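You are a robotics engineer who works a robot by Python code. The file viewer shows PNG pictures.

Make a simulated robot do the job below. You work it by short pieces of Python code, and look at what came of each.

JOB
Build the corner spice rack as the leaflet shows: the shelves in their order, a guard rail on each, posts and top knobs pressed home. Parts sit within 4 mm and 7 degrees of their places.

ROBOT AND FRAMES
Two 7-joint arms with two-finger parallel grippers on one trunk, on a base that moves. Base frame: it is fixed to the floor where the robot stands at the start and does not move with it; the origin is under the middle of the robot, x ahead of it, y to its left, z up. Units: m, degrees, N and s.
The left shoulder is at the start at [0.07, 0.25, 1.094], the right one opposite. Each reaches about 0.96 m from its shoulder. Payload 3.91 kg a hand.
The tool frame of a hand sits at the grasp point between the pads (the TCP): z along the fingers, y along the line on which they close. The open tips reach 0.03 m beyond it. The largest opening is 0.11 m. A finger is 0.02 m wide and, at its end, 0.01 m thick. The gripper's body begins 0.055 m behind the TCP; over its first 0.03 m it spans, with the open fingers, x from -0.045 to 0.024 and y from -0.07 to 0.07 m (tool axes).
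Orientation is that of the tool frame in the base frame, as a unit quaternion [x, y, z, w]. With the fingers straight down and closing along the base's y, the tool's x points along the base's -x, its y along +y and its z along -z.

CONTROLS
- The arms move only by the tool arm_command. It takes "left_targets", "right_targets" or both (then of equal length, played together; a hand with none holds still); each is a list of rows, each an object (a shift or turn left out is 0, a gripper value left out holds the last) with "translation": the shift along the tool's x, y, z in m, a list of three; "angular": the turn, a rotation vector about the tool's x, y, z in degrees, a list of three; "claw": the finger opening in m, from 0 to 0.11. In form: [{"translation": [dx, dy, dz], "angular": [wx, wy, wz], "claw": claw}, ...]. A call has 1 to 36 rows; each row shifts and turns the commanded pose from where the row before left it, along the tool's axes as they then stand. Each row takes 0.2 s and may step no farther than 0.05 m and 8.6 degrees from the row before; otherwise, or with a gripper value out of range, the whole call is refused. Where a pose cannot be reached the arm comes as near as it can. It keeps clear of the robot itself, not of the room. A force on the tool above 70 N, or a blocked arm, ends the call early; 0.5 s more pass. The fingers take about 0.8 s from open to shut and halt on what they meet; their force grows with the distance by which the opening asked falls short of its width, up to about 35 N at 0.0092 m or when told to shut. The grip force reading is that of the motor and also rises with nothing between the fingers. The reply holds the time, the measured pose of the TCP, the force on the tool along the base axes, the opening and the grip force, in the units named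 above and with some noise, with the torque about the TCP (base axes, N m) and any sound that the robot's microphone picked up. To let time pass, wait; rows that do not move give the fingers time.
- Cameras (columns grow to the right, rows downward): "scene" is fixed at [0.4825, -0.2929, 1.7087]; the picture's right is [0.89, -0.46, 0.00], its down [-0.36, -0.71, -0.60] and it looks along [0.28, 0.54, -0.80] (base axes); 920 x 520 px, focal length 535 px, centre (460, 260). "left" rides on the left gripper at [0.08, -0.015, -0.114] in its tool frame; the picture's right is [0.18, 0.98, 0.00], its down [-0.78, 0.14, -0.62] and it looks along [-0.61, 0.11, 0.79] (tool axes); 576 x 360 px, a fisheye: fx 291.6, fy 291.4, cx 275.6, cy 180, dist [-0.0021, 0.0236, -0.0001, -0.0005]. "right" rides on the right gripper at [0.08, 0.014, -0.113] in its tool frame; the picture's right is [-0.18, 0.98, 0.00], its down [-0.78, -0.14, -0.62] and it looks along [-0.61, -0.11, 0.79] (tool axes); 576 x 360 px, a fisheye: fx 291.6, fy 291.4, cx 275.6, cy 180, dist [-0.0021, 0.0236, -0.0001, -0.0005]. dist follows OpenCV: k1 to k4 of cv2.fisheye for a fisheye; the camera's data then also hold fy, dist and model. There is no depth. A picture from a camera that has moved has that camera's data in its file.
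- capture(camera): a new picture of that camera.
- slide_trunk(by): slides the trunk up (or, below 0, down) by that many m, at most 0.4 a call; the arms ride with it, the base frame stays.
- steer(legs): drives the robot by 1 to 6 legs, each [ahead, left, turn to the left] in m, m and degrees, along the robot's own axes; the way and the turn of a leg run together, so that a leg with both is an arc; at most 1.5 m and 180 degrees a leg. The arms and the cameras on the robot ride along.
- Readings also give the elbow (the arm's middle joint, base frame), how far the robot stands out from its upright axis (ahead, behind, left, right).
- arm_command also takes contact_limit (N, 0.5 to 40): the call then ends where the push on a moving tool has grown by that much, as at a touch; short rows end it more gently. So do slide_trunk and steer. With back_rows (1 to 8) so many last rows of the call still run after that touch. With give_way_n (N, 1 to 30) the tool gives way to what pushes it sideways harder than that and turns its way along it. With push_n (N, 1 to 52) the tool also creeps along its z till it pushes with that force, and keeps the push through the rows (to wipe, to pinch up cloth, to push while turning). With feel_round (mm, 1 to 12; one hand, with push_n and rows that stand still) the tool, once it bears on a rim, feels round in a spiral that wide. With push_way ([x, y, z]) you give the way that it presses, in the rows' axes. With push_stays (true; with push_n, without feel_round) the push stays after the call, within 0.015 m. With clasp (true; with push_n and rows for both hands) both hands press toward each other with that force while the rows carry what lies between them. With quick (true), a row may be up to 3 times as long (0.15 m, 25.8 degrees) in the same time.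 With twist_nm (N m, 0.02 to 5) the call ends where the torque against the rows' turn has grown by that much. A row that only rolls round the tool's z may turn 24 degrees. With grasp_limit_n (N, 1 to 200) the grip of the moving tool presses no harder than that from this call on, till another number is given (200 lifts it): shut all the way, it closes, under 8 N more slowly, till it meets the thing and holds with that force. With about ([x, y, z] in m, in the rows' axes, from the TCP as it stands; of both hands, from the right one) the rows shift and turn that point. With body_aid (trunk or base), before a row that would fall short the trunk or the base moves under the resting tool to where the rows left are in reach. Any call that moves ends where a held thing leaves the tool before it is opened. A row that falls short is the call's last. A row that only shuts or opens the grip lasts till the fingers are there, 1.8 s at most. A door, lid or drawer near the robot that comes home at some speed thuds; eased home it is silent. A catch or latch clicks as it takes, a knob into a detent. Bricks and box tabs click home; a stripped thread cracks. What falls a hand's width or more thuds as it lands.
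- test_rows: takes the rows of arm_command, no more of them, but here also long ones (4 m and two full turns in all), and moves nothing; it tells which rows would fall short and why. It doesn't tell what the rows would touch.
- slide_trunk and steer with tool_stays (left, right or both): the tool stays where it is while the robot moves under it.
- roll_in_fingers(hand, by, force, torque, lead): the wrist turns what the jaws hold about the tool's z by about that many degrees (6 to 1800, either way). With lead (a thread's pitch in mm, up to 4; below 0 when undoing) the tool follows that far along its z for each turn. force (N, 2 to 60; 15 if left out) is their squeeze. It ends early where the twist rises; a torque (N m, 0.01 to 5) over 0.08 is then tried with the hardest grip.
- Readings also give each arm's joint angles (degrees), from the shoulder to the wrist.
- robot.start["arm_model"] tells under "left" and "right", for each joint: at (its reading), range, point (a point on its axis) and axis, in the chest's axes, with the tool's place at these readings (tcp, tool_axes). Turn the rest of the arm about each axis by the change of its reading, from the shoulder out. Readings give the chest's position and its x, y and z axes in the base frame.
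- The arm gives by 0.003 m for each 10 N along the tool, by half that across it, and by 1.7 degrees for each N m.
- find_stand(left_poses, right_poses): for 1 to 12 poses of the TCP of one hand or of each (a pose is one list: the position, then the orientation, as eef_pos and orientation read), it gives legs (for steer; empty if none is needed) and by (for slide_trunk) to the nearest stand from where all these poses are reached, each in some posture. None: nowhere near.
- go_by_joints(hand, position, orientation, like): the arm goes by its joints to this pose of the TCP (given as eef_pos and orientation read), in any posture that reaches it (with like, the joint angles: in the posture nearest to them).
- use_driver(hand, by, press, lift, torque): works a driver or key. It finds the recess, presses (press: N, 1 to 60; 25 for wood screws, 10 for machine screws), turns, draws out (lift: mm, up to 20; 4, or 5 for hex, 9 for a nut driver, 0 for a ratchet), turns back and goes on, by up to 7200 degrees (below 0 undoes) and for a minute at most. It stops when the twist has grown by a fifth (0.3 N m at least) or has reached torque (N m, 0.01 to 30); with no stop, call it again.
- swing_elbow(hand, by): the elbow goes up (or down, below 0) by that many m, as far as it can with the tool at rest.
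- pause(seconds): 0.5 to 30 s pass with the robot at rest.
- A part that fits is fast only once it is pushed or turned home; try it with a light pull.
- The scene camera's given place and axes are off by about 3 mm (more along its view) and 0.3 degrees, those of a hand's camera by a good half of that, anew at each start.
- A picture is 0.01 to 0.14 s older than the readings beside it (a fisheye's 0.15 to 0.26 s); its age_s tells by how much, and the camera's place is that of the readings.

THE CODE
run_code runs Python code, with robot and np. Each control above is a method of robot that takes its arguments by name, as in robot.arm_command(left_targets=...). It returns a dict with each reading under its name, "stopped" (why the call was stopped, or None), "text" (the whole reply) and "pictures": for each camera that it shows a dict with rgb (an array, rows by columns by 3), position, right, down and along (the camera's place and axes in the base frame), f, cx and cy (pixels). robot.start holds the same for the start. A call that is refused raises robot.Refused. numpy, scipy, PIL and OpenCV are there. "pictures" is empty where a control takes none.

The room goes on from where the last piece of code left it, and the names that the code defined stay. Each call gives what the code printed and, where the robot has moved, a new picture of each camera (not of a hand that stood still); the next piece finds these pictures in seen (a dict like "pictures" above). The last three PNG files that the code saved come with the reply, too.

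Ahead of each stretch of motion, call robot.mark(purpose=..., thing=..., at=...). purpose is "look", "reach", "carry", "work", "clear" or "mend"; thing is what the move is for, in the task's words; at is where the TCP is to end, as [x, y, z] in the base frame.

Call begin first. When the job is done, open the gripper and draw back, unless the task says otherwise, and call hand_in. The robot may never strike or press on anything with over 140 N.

Request:
begin()

```text
The code runs in /workdir/runs/start0.
clock: 0.0
left_eef_pos: [0.5493, 0.4215, 1.0284]
left_orientation: [0.0, 1.0, -0.001, 0.0]
left_ft_force: [0.5, 0.3, 0.2]
left_ft_torque: [0.01, -0.01, -0.02]
left_finger_gap: 0.1097
left_gripper_force: 0.1
left_joint angles: [77.6, 63.3, -54.1, 101.3, 89.1, -115.2, 36.1]
left_elbow: [0.261, 0.6005, 1.0627]
right_eef_pos: [0.578, -0.0114, 1.046]
right_orientation: [0.001, 1.0, -0.001, 0.0]
right_ft_force: [0.3, -0.4, 0.1]
right_ft_torque: [0.0, -0.02, 0.02]
right_finger_gap: 0.1099
right_gripper_force: 0.0
right_joint angles: [90.6, 15.7, -69.2, 89.8, -89.6, 110.9, -105.8]
right_elbow: [0.4604, -0.3403, 1.1072]
trunk travel left (down, up): [-0.529, 0.411]
robot x, y, heading: [-0.0032, -0.0009, 0.1]
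stands out: [0.626, 0.29, 0.684, 0.416]
chest position: [0.004, 0.0011, 1.0942]
chest axes: [[1.0, 0.0, -0.004], [0.0, 1.0, -0.0014], [0.004, 0.0014, 1.0]]
at 0 s; pictures: scene, right, left
```

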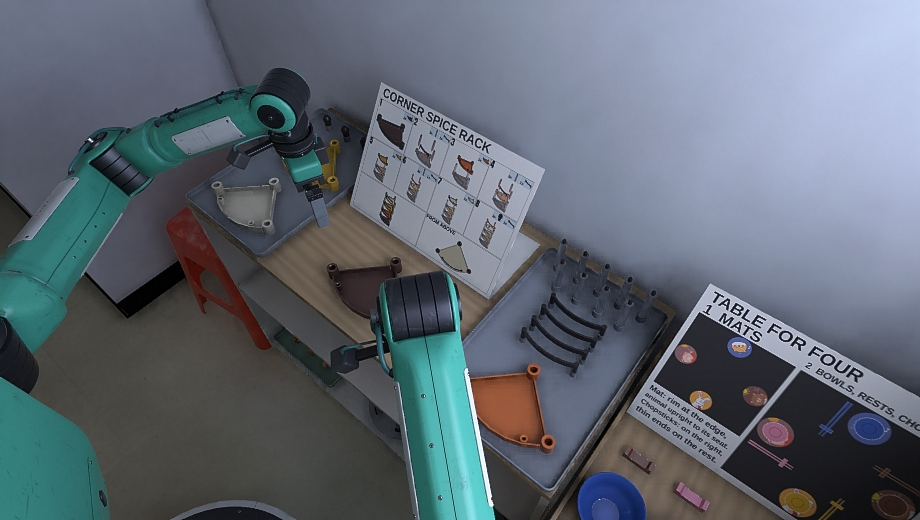

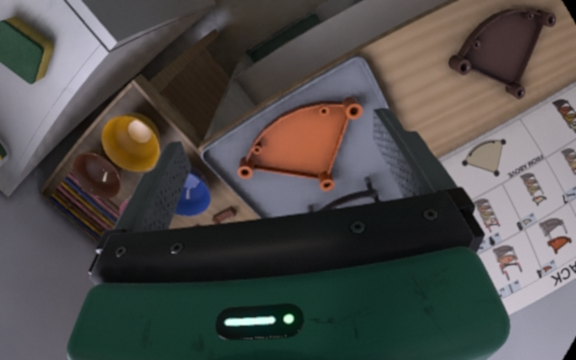

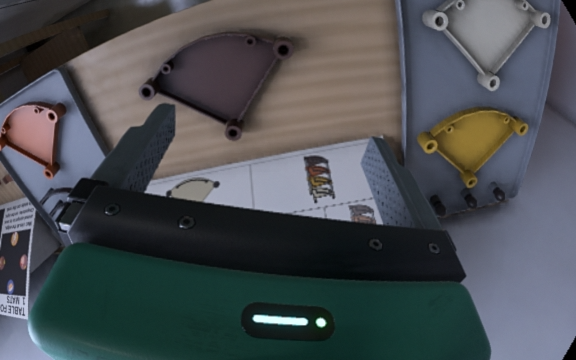

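```python
import numpy as np, cv2
from PIL import Image
print(robot.start.keys())
for k,v in robot.start['pictures'].items():
    print(k,{a:b for a,b in v.items() if a!='rgb'})
def crop(img,x0,y0,x1,y1,s,name):
    Image.fromarray(img[y0:y1,x0:x1]).resize(((x1-x0)*s,(y1-y0)*s),Image.LANCZOS).save(name)
sc=robot.start['pictures']['scene']['rgb']
crop(sc,340,70,560,310,5,'a.png')
crop(sc,450,220,690,500,4,'b.png')
crop(sc,180,90,420,330,5,'c.png')
print(robot.start['arm_model'])
```

```text
dict_keys(['stopped', 'text', 'clock', 'left_eef_pos', 'left_orientation', 'left_ft_force', 'left_ft_torque', 'left_finger_gap', 'left_gripper_force', 'left_joint angles', 'left_elbow', 'right_eef_pos', 'right_orientation', 'right_ft_force', 'right_ft_torque', 'right_finger_gap', 'right_gripper_force', 'right_joint angles', 'right_elbow', 'trunk travel left (down, up)', 'robot x, y, heading', 'stands out', 'chest position', 'chest axes', 'pictures', 'arm_model'])
scene {'position': array([ 0.4825, -0.2929,  1.7087]), 'right': array([ 0.8893, -0.4573,  0.    ]), 'down': array([-0.3646, -0.7091, -0.6035]), 'along': array([ 0.2759,  0.5367, -0.7974]), 'f': 535.0, 'cx': 460.0, 'cy': 260.0, 'age_s': 0.089}
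right {'position': array([0.4979, 0.0026, 1.1583]), 'right': array([ 0.1779,  0.9841, -0.002 ]), 'down': array([ 0.7767, -0.1391,  0.6144]), 'along': array([ 0.6044, -0.1109, -0.789 ]), 'f': 291.6, 'cx': 275.6, 'cy': 180.0, 'fy': 291.4, 'dist': array([-0.0021,  0.0236, -0.0001, -0.0005]), 'model': 'fisheye', 'age_s': 0.22}
left {'position': array([0.4681, 0.4056, 1.142 ]), 'right': array([-1.798e-01,  9.837e-01,  9.000e-04]), 'down': array([0.7764, 0.1414, 0.6142]), 'along': array([ 0.604 ,  0.1111, -0.7892]), 'f': 291.6, 'cx': 275.6, 'cy': 180.0, 'fy': 291.4, 'dist': array([-0.0021,  0.0236, -0.0001, -0.0005]), 'model': 'fisheye', 'age_s': 0.193}
{'left': {'at': [77.58, 63.27, -54.09, 101.34, 89.05, -115.23, 36.08], 'range': [[-66.0, 170.0], [-23.0, 147.0], [-147.0, 147.0], [2.0, 144.0], [-164.0, 164.0], [-115.0, 115.0], [-172.0, 172.0]], 'point': [[0.0656, 0.1728, 0.0009], [0.0656, 0.2484, 0.001], [0.1183, 0.3556, -0.0103], [0.2581, 0.5984, -0.0281], [0.3562, 0.5513, 0.0226], [0.5394, 0.4171, 0.1309], [0.5398, 0.4172, 0.0759]], 'axis': [[0.0, -1.0, -0.0014], [0.2111, -0.0014, 0.9775], [-0.4397, -0.8932, 0.0937], [0.3411, -0.2626, -0.9026], [-0.7282, 0.5335, -0.4303], [-0.5888, -0.8083, -0.0057], [-0.007, -0.002, 1.0]], 'slides': [False, False, False, False, False, False, False], 'tcp': [0.5407, 0.4175, -0.0591], 'tool_axes': [[-1.0, -0.0002, -0.007], [-0.0002, 1.0, 0.002], [0.007, 0.002, -1.0]]}, 'right': {'at': [90.6, 15.72, -69.21, 89.8, -89.63, 110.88, -105.77], 'range': [[-66.0, 170.0], [-23.0, 147.0], [-147.0, 147.0], [2.0, 144.0], [-164.0, 164.0], [-115.0, 115.0], [-172.0, 172.0]], 'point': [[0.0656, -0.176, 0.0003], [0.0656, -0.2516, 0.0002], [0.1811, -0.2841, 0.0019], [0.4555, -0.342, 0.0129], [0.5045, -0.2411, 0.0557], [0.5678, -0.0151, 0.1463], [0.5682, -0.015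, 0.0913]], 'axis': [[0.0, -1.0, -0.0014], [0.0146, 0.0014, -0.9999], [0.9625, -0.271, 0.0136], [-0.1098, -0.343, 0.9329], [0.2515, 0.8985, 0.3599], [-0.9623, 0.2719, -0.0064], [0.0071, 0.0018, -1.0]], 'slides': [False, False, False, False, False, False, False], 'tcp': [0.5692, -0.0147, -0.0437], 'tool_axes': [[-1.0, 0.0002, -0.0071], [0.0002, 1.0, 0.0018], [0.0071, 0.0018, -1.0]]}}
at 0 s; pictures: a.png, b.png, c.png
```

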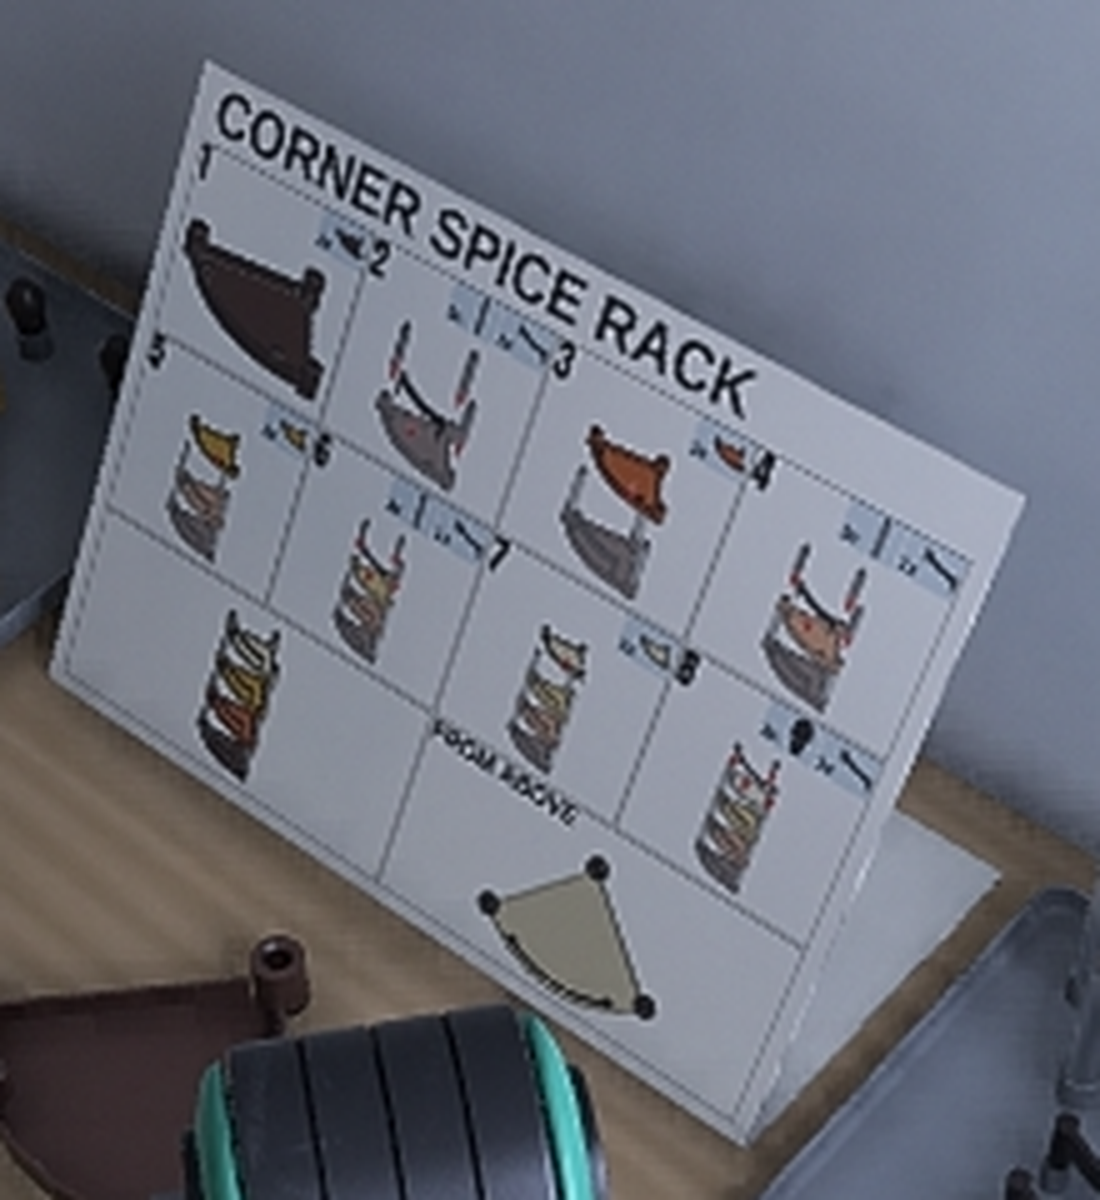

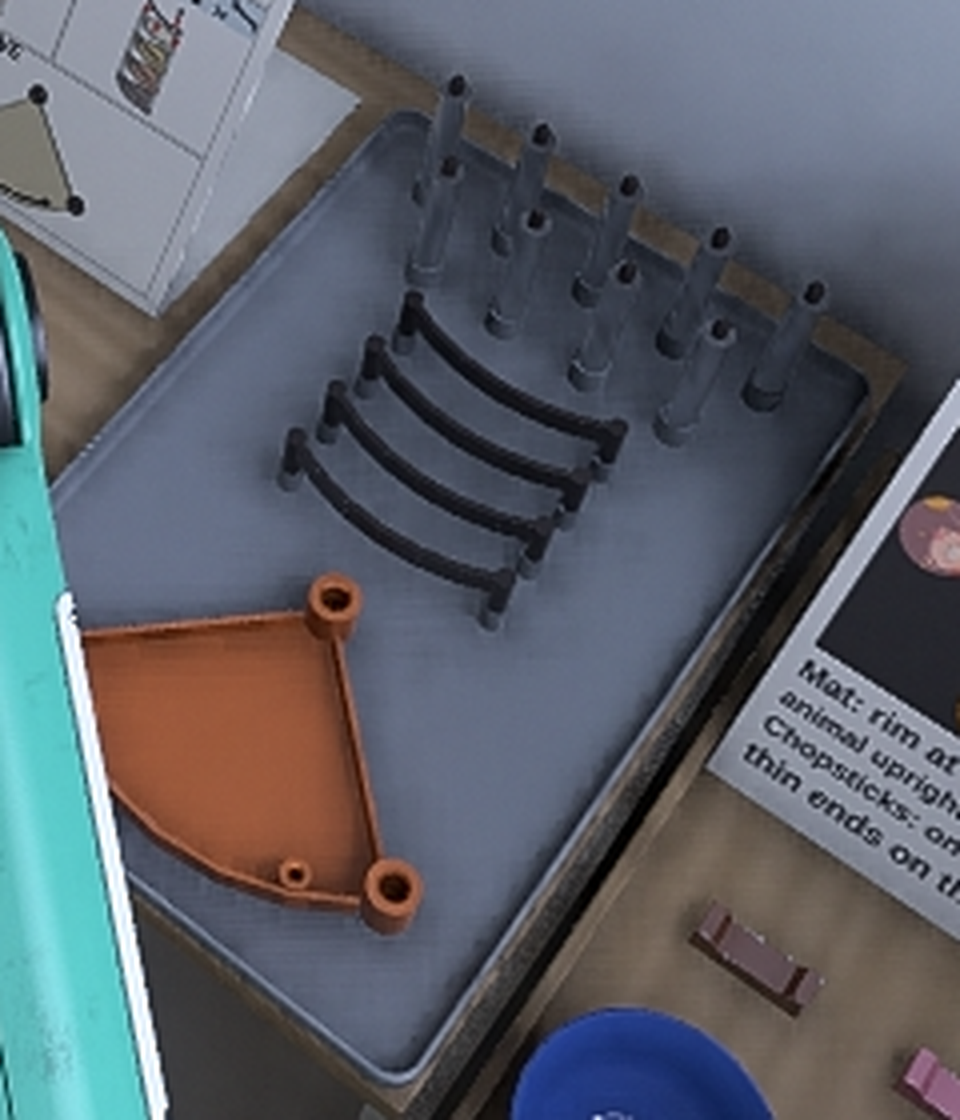

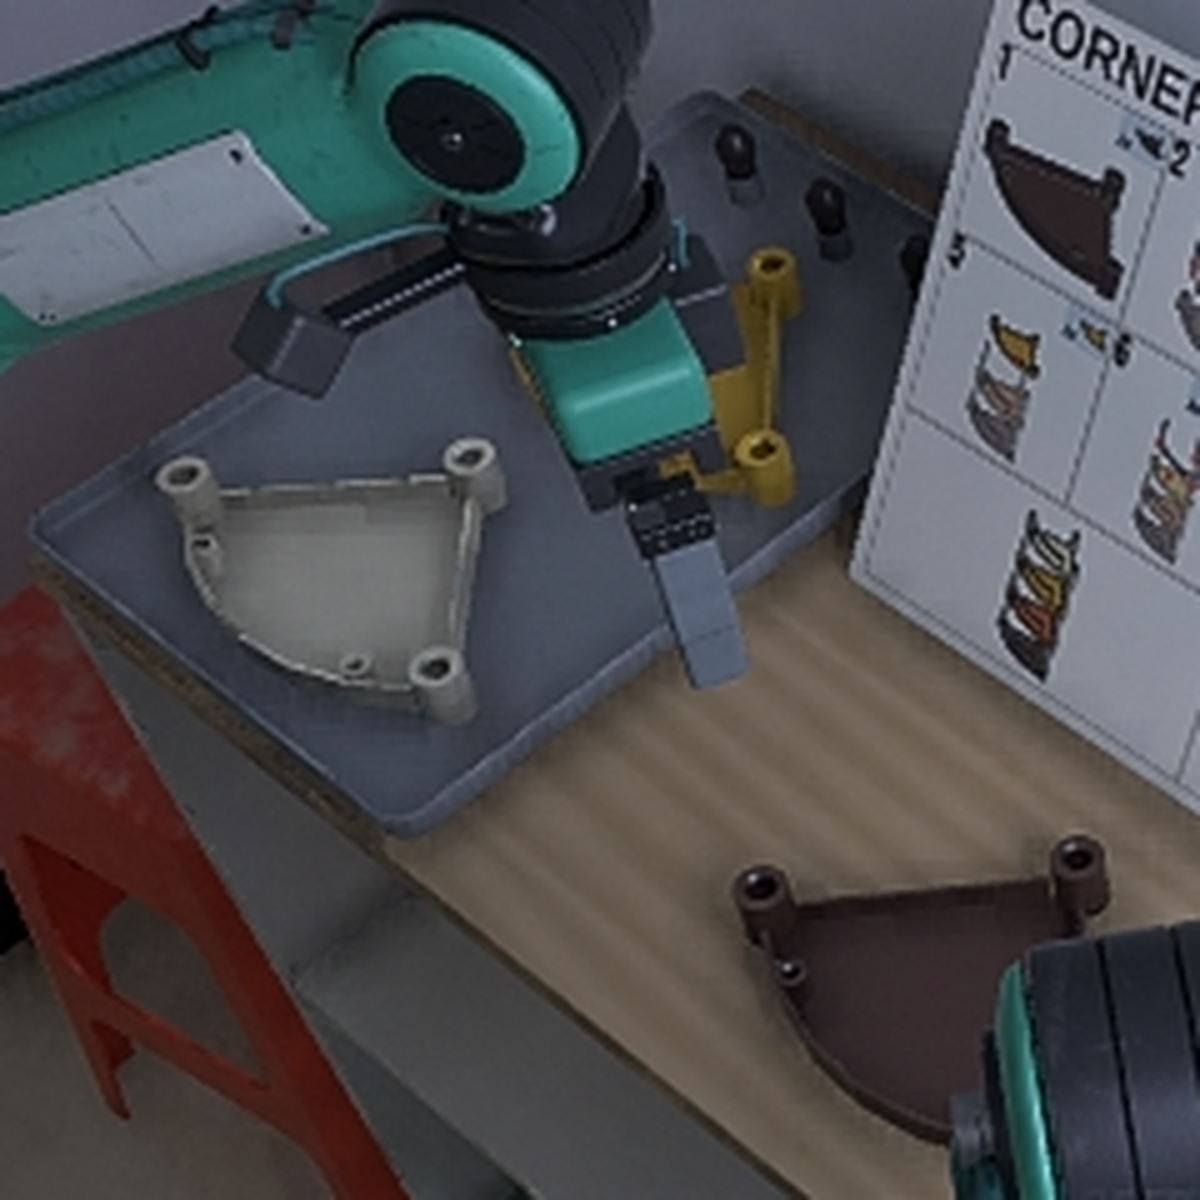

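```python
from scipy.spatial.transform import Rotation as Rot
from scipy.optimize import least_squares
def cap(cam,n=1):
    acc=None
    for i in range(n):
        r=robot.capture(camera=cam)
        p=r['pictures'][cam]
        acc=p['rgb'].astype(float) if acc is None else acc+p['rgb']
    p=dict(p); p['rgb']=np.clip(acc/n+0.5,0,255).astype(np.uint8); p['f32']=(acc/n).astype(np.float32)
    p['r']={k:v for k,v in r.items() if k!='pictures'}
    return p
r=robot.capture(camera='scene'); print(r['text']); print(r.keys())
S0=cap('scene',8); L0=cap('left',8); R0=cap('right',8)
print(S0['r'])
crop(S0['rgb'],340,70,560,310,5,'a.png')
crop(L0['rgb'],120,0,570,230,3,'b.png')
crop(R0['rgb'],190,0,576,300,3,'c.png')
```

```text
taken
dict_keys(['stopped', 'text', 'taken', 'pictures'])
{'stopped': None, 'text': 'taken', 'taken': ''}
at 0 s; pictures: a.png, b.png, c.png
```

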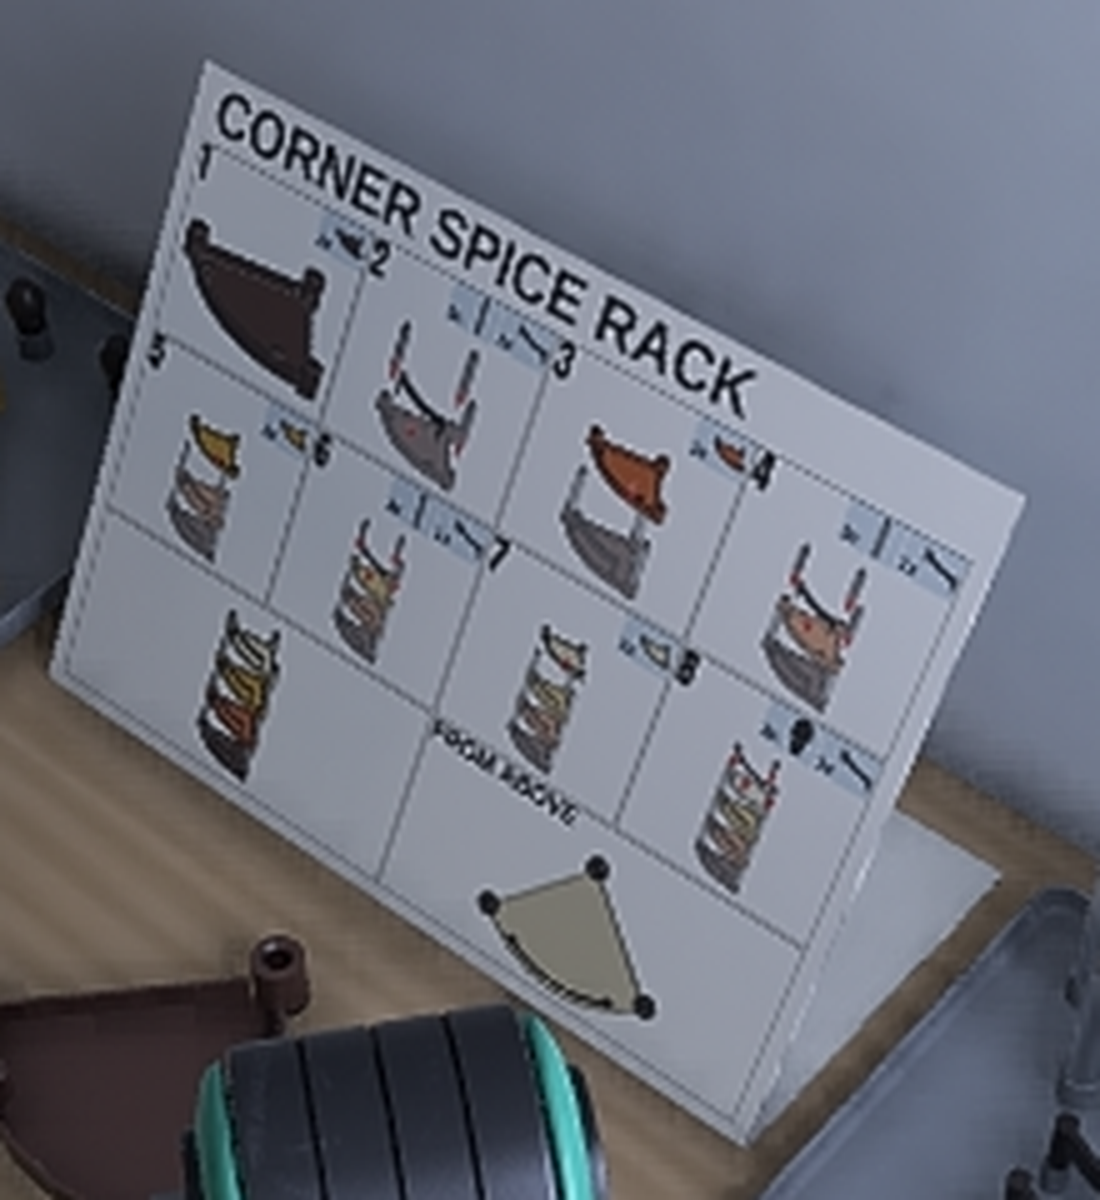

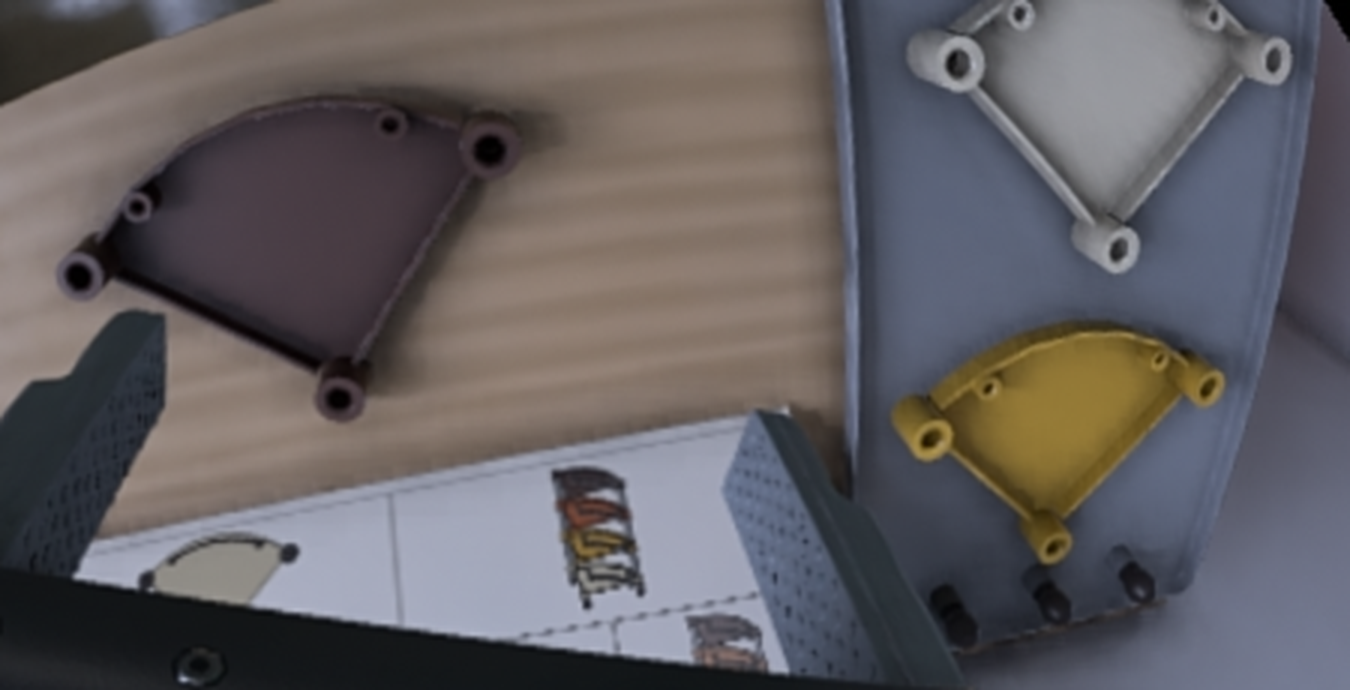

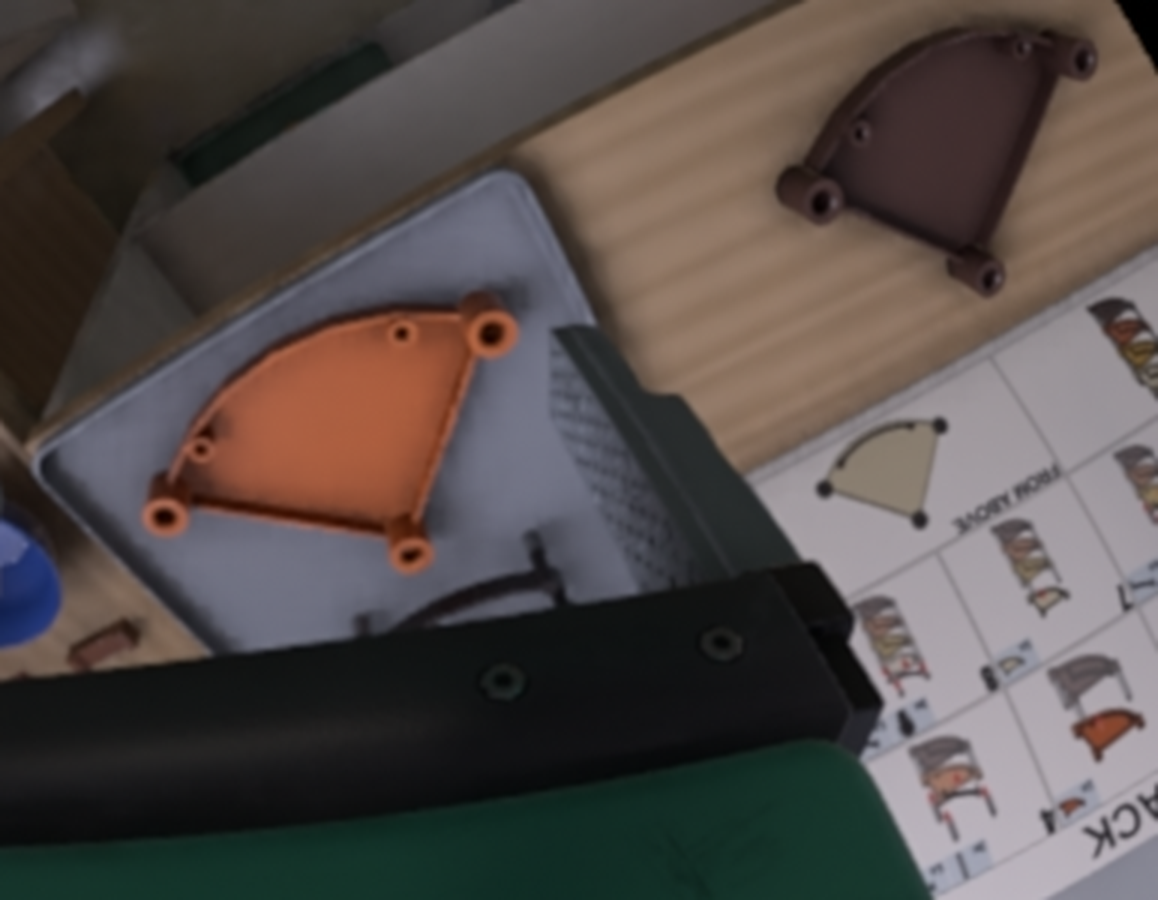

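```python
def camR(p): 
    M=np.array([p['right'],p['down'],p['along']]).T
    u,s,vt=np.linalg.svd(M); return u@vt
def ray_c(p,u,v):
    x=(u-p['cx'])/p['f']; y=(v-p['cy'])/p.get('fy',p['f'])
    if p.get('model')=='fisheye':
        k=p['dist']; td=np.hypot(x,y); t=td
        for i in range(20):
            t=t-(t*(1+k[0]*t**2+k[1]*t**4+k[2]*t**6+k[3]*t**8)-td)/(1+3*k[0]*t**2+5*k[1]*t**4+7*k[2]*t**6+9*k[3]*t**8)
        s=np.sin(t)/max(td,1e-12)
        d=np.array([x*s,y*s,np.cos(t)])
    else:
        d=np.array([x,y,1.]); d/=np.linalg.norm(d)
    return d
def ray(p,u,v): return np.array(p['position']),camR(p)@ray_c(p,u,v)
def proj(p,X):
    X=np.asarray(X,float); c=(X-p['position'])@camR(p)
    if p.get('model')=='fisheye':
        k=p['dist']; r=np.hypot(c[...,0],c[...,1]); t=np.arctan2(r,c[...,2])
        td=t*(1+k[0]*t**2+k[1]*t**4+k[2]*t**6+k[3]*t**8); s=td/np.maximum(r,1e-12)
        return np.stack([p['cx']+p['f']*c[...,0]*s,p['cy']+p['fy']*c[...,1]*s],-1)
    return np.stack([p['cx']+p['f']*c[...,0]/c[...,2],p['cy']+p['f']*c[...,1]/c[...,2]],-1)
def tri(obs):
    A=np.zeros((3,3)); b=np.zeros(3)
    for p,(u,v) in obs:
        o,d=ray(p,u,v); M=np.eye(3)-np.outer(d,d); A+=M; b+=M@o
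    X=np.linalg.solve(A,b)
    return X,[np.round(proj(p,X)-uv,2) for p,uv in obs]
def onz(p,u,v,z):
    o,d=ray(p,u,v); return o+d*(z-o[2])/d[2]
np.set_printoptions(precision=4,suppress=True,linewidth=160)
cl=lambda u,v:(120+u/3,v/3); cr=lambda u,v:(190+u/3,v/3); cs=lambda u,v:(180+u/5,90+v/5); cb=lambda u,v:(450+u/4,220+v/4)
P={
'brA':[(L0,cl(339,398)),(R0,cr(989,278)),(S0,cs(1077,857))],
'brL':[(L0,cl(490,149)),(R0,cr(1083,60)),(S0,cs(759,887))],
'brR':[(L0,cl(79,276)),(R0,cr(822,201))],
'brl':[(L0,cl(390,124)),(R0,cr(1022,48)),(S0,cs(790,971))],
'brr':[(L0,cl(137,207)),(R0,cr(861,133))],
'orA':[(R0,cr(410,554)),(S0,cb(336,597))],
'orR':[(R0,cr(164,516)),(S0,cb(394,885))],
'orr':[(R0,cr(201,449)),(S0,cb(294,875))],
'whA':[(L0,cl(1117,248)),(S0,cs(469,457))],
'whL':[(L0,cl(1273,61)),(S0,cs(181,474))],
'whR':[(L0,cl(958,63)),(S0,cs(436,667))],
'yeA':[(L0,cl(1053,545)),(S0,cs(771,264))],
'yeR':[(L0,cl(930,438)),(S0,cs(764,449))],
}
for k,o in P.items(): print(k,*tri(o))
```

```text
brA [0.6728 0.3838 0.7865] [array([0.72, 2.72]), array([ 0.74, -0.18]), array([-0.54,  1.97])]
brL [0.5459 0.4302 0.7881] [array([0.44, 3.12]), array([ 1.17, -0.46]), array([-0.53,  1.86])]
brR [0.6246 0.2558 0.7864] [array([-0.06,  1.21]), array([-0.2 , -1.12])]
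brl [0.5438 0.3884 0.7809] [array([0.3 , 3.08]), array([ 1.21, -0.69]), array([-0.49,  1.74])]
brr [0.5918 0.2814 0.7793] [array([-0.07,  1.4 ]), array([-0.19, -1.26])]
orA [0.8047 0.0329 0.7913] [array([0.98, 0.59]), array([-0.02,  1.03])]
orR [ 0.7546 -0.0924  0.7938] [array([0.77, 0.74]), array([-0.32,  0.96])]
orr [ 0.7218 -0.0666  0.7861] [array([0.31, 0.31]), array([-0.14,  0.37])]
whA [0.5044 0.7312 0.7988] [array([0.19, 2.89]), array([-1.19,  1.32])]
whL [0.3874 0.7396 0.8364] [array([0.85, 0.06]), array([0.39, 0.39])]
whR [0.456  0.6008 0.8082] [array([-0.99,  2.29]), array([-1.44,  0.37])]
yeA [0.6872 0.8226 0.7771] [array([1.04, 0.96]), array([0.25, 1.06])]
yeR [0.6361 0.6873 0.7824] [array([1.1 , 2.16]), array([-0.33,  1.55])]
at 0 s; pictures: none, as the robot has not moved
```

```python
def topview(p,z,c,ang,hw,hh,res,name=None,grid=0.05,gain=1.0):
    # image up = direction ang, image right = ang-90
    a=np.radians(ang); f=np.array([np.cos(a),np.sin(a)]); l=np.array([-f[1],f[0]])
    W=int(round(2*hw/res)); H=int(round(2*hh/res))
    uu,vv=np.meshgrid((np.arange(W)+.5)*res-hw,(np.arange(H)+.5)*res-hh)
    X=np.zeros((H,W,3)); X[...,:2]=np.array(c[:2])-uu[...,None]*l-vv[...,None]*f; X[...,2]=z
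    q=(proj(p,X)-0.5).astype(np.float32)
    im=cv2.remap(p['rgb'],q[...,0],q[...,1],cv2.INTER_CUBIC)
    im=np.clip(im*float(gain),0,255).astype(np.uint8)
    if grid:
        for g in np.arange(-int(hw/grid),int(hw/grid)+1)*grid:
            x=int((hw-g)/res); cv2.line(im,(x,0),(x,8),(255,255,0),1); cv2.putText(im,'%g'%round(g*1000),(x-10,20),0,0.35,(255,255,0))
            for h in np.arange(-int(hh/grid),int(hh/grid)+1)*grid:
                y=int((hh-h)/res); cv2.circle(im,(x,y),1,(0,255,0),-1)
        for h in np.arange(-int(hh/grid),int(hh/grid)+1)*grid:
            y=int((hh-h)/res); cv2.putText(im,'%g'%round(h*1000),(2,y+4),0,0.35,(255,255,0))
    if name: Image.fromarray(im).save(name)
    return im
topview(S0,0.757,[0.585,0.343],24.3,0.8,0.6,0.00125,'a.png',gain=1.4)
crop(S0['rgb'],130,180,600,520,3,'b.png')
```

```text
at 0 s; pictures: a.png, b.png
```

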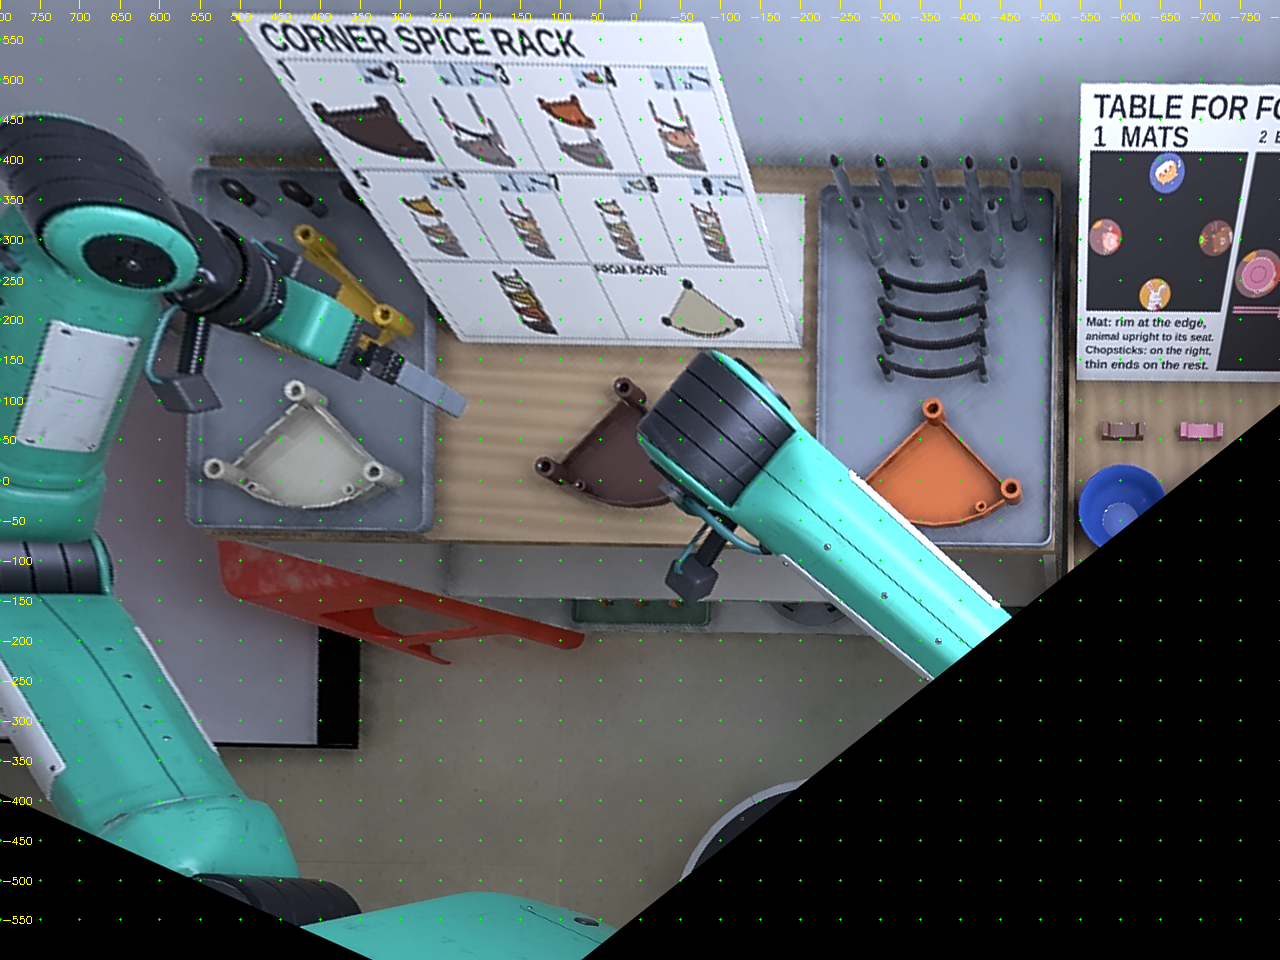

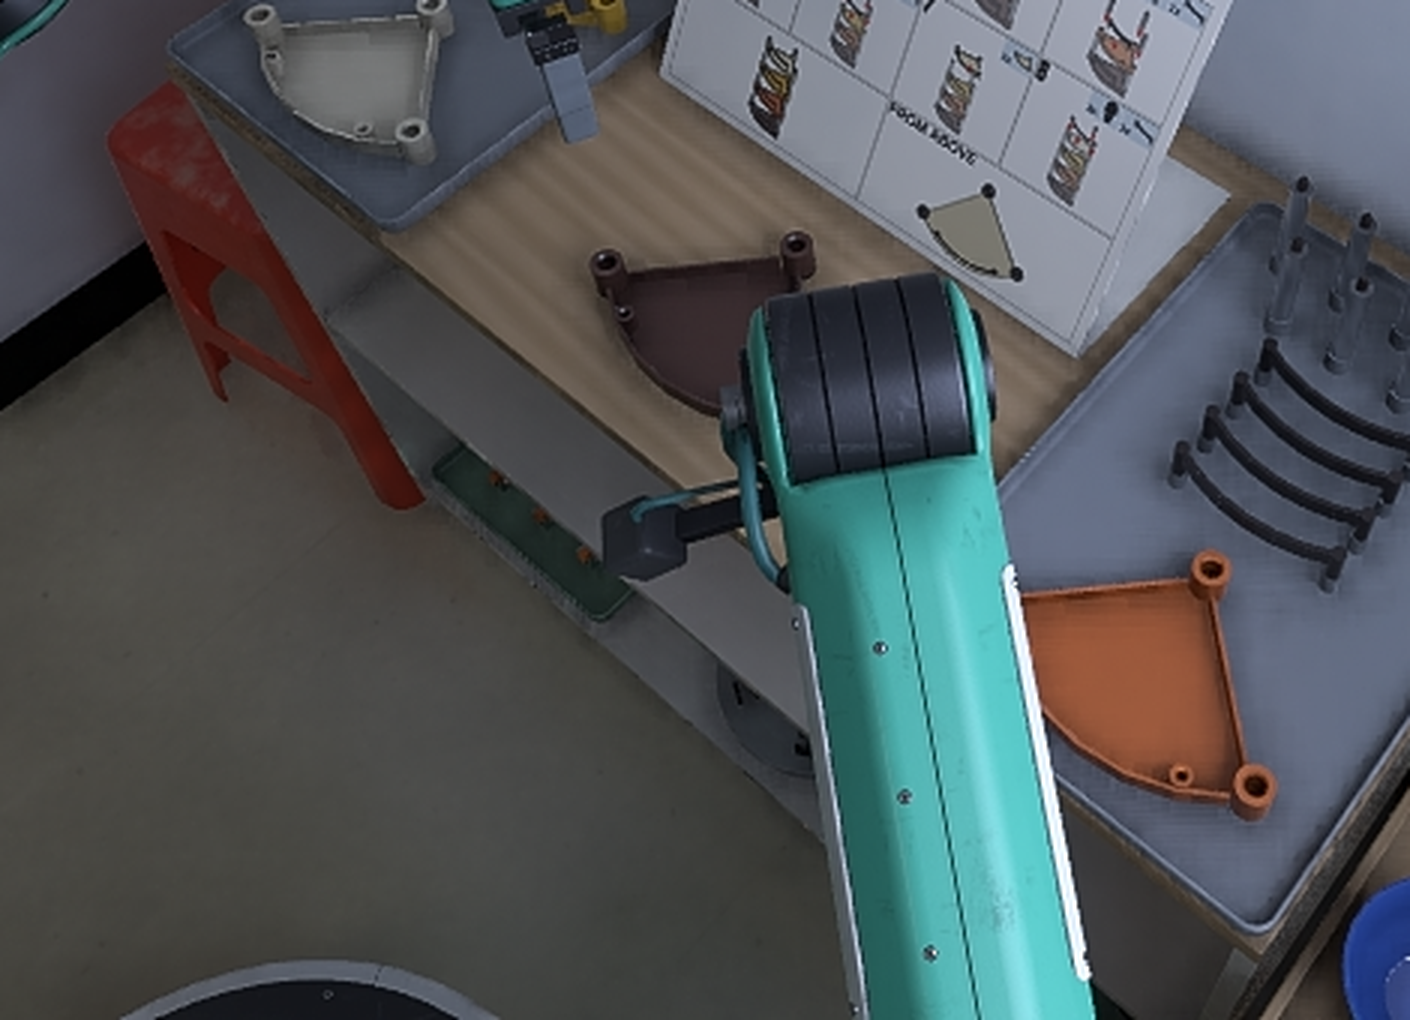

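```python
TA=24.0; TO=np.array([0.585,0.343,0.]); RT=Rot.from_euler('z',TA,degrees=True).as_matrix()
def W(X,Y=None,Z=None):
    v=np.array([X,Y,Z],float) if Y is not None else np.asarray(X,float)
    return TO+v@RT.T
def T(p): return (np.asarray(p)-TO)@RT
def onY(p,u,v,Y):
    o,d=ray(p,u,v); o=T(o); d=d@RT; return o+d*(Y-o[1])/d[1]
def onX(p,u,v,X):
    o,d=ray(p,u,v); o=T(o); d=d@RT; return o+d*(X-o[0])/d[0]
ca=lambda u,v:(340+u/5,70+v/5)
bl=T(onz(S0,*ca(50,677),0.757)); br=T(onz(S0,*ca(745,1143),0.757)); print(bl,br)
print(onY(S0,*ca(207,60),bl[1]),onY(S0,*ca(1024,495),br[1]))
# posts
base=[(425,272),(503,322),(588,374),(675,428),(503,243),(588,292),(674,345),(763,397)]
top=[(450,163),(536,216),(627,269),(721,326),(543,131),(630,183),(721,235),(816,289)]
for b,t in zip(base,top):
    B=T(onz(S0,*cb(*b),0.762)); print(B,onX(S0,*cb(*t),B[0]))
crop(R0['rgb'],0,0,300,260,4,'a.png')
topview(R0,0.757,W(0,-0.6,0),TA,0.7,0.7,0.0015,'b.png',gain=1.3,grid=0.1)
im=np.clip(S0['f32']*2.0,0,255).astype(np.uint8)
crop(im,510,230,670,385,7,'c.png')
```

```text
[0.1716 0.223  0.757 ] [ 0.1677 -0.2     0.757 ]
[0.3248 0.223  1.0184] [ 0.3227 -0.2     1.0144]
[ 0.2765 -0.2975  0.762 ] [ 0.2765 -0.296   0.8574]
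[ 0.2753 -0.3465  0.762 ] [ 0.2753 -0.3462  0.8572]
[ 0.2754 -0.3974  0.762 ] [ 0.2754 -0.3965  0.8574]
[ 0.275  -0.4479  0.762 ] [ 0.275  -0.4471  0.8567]
[ 0.3188 -0.32    0.762 ] [ 0.3188 -0.3231  0.8628]
[ 0.3198 -0.3717  0.762 ] [ 0.3198 -0.3726  0.8598]
[ 0.3188 -0.4234  0.762 ] [ 0.3188 -0.4227  0.8609]
[ 0.3194 -0.4742  0.762 ] [ 0.3194 -0.4728  0.8602]
at 0 s; pictures: a.png, b.png, c.png
```

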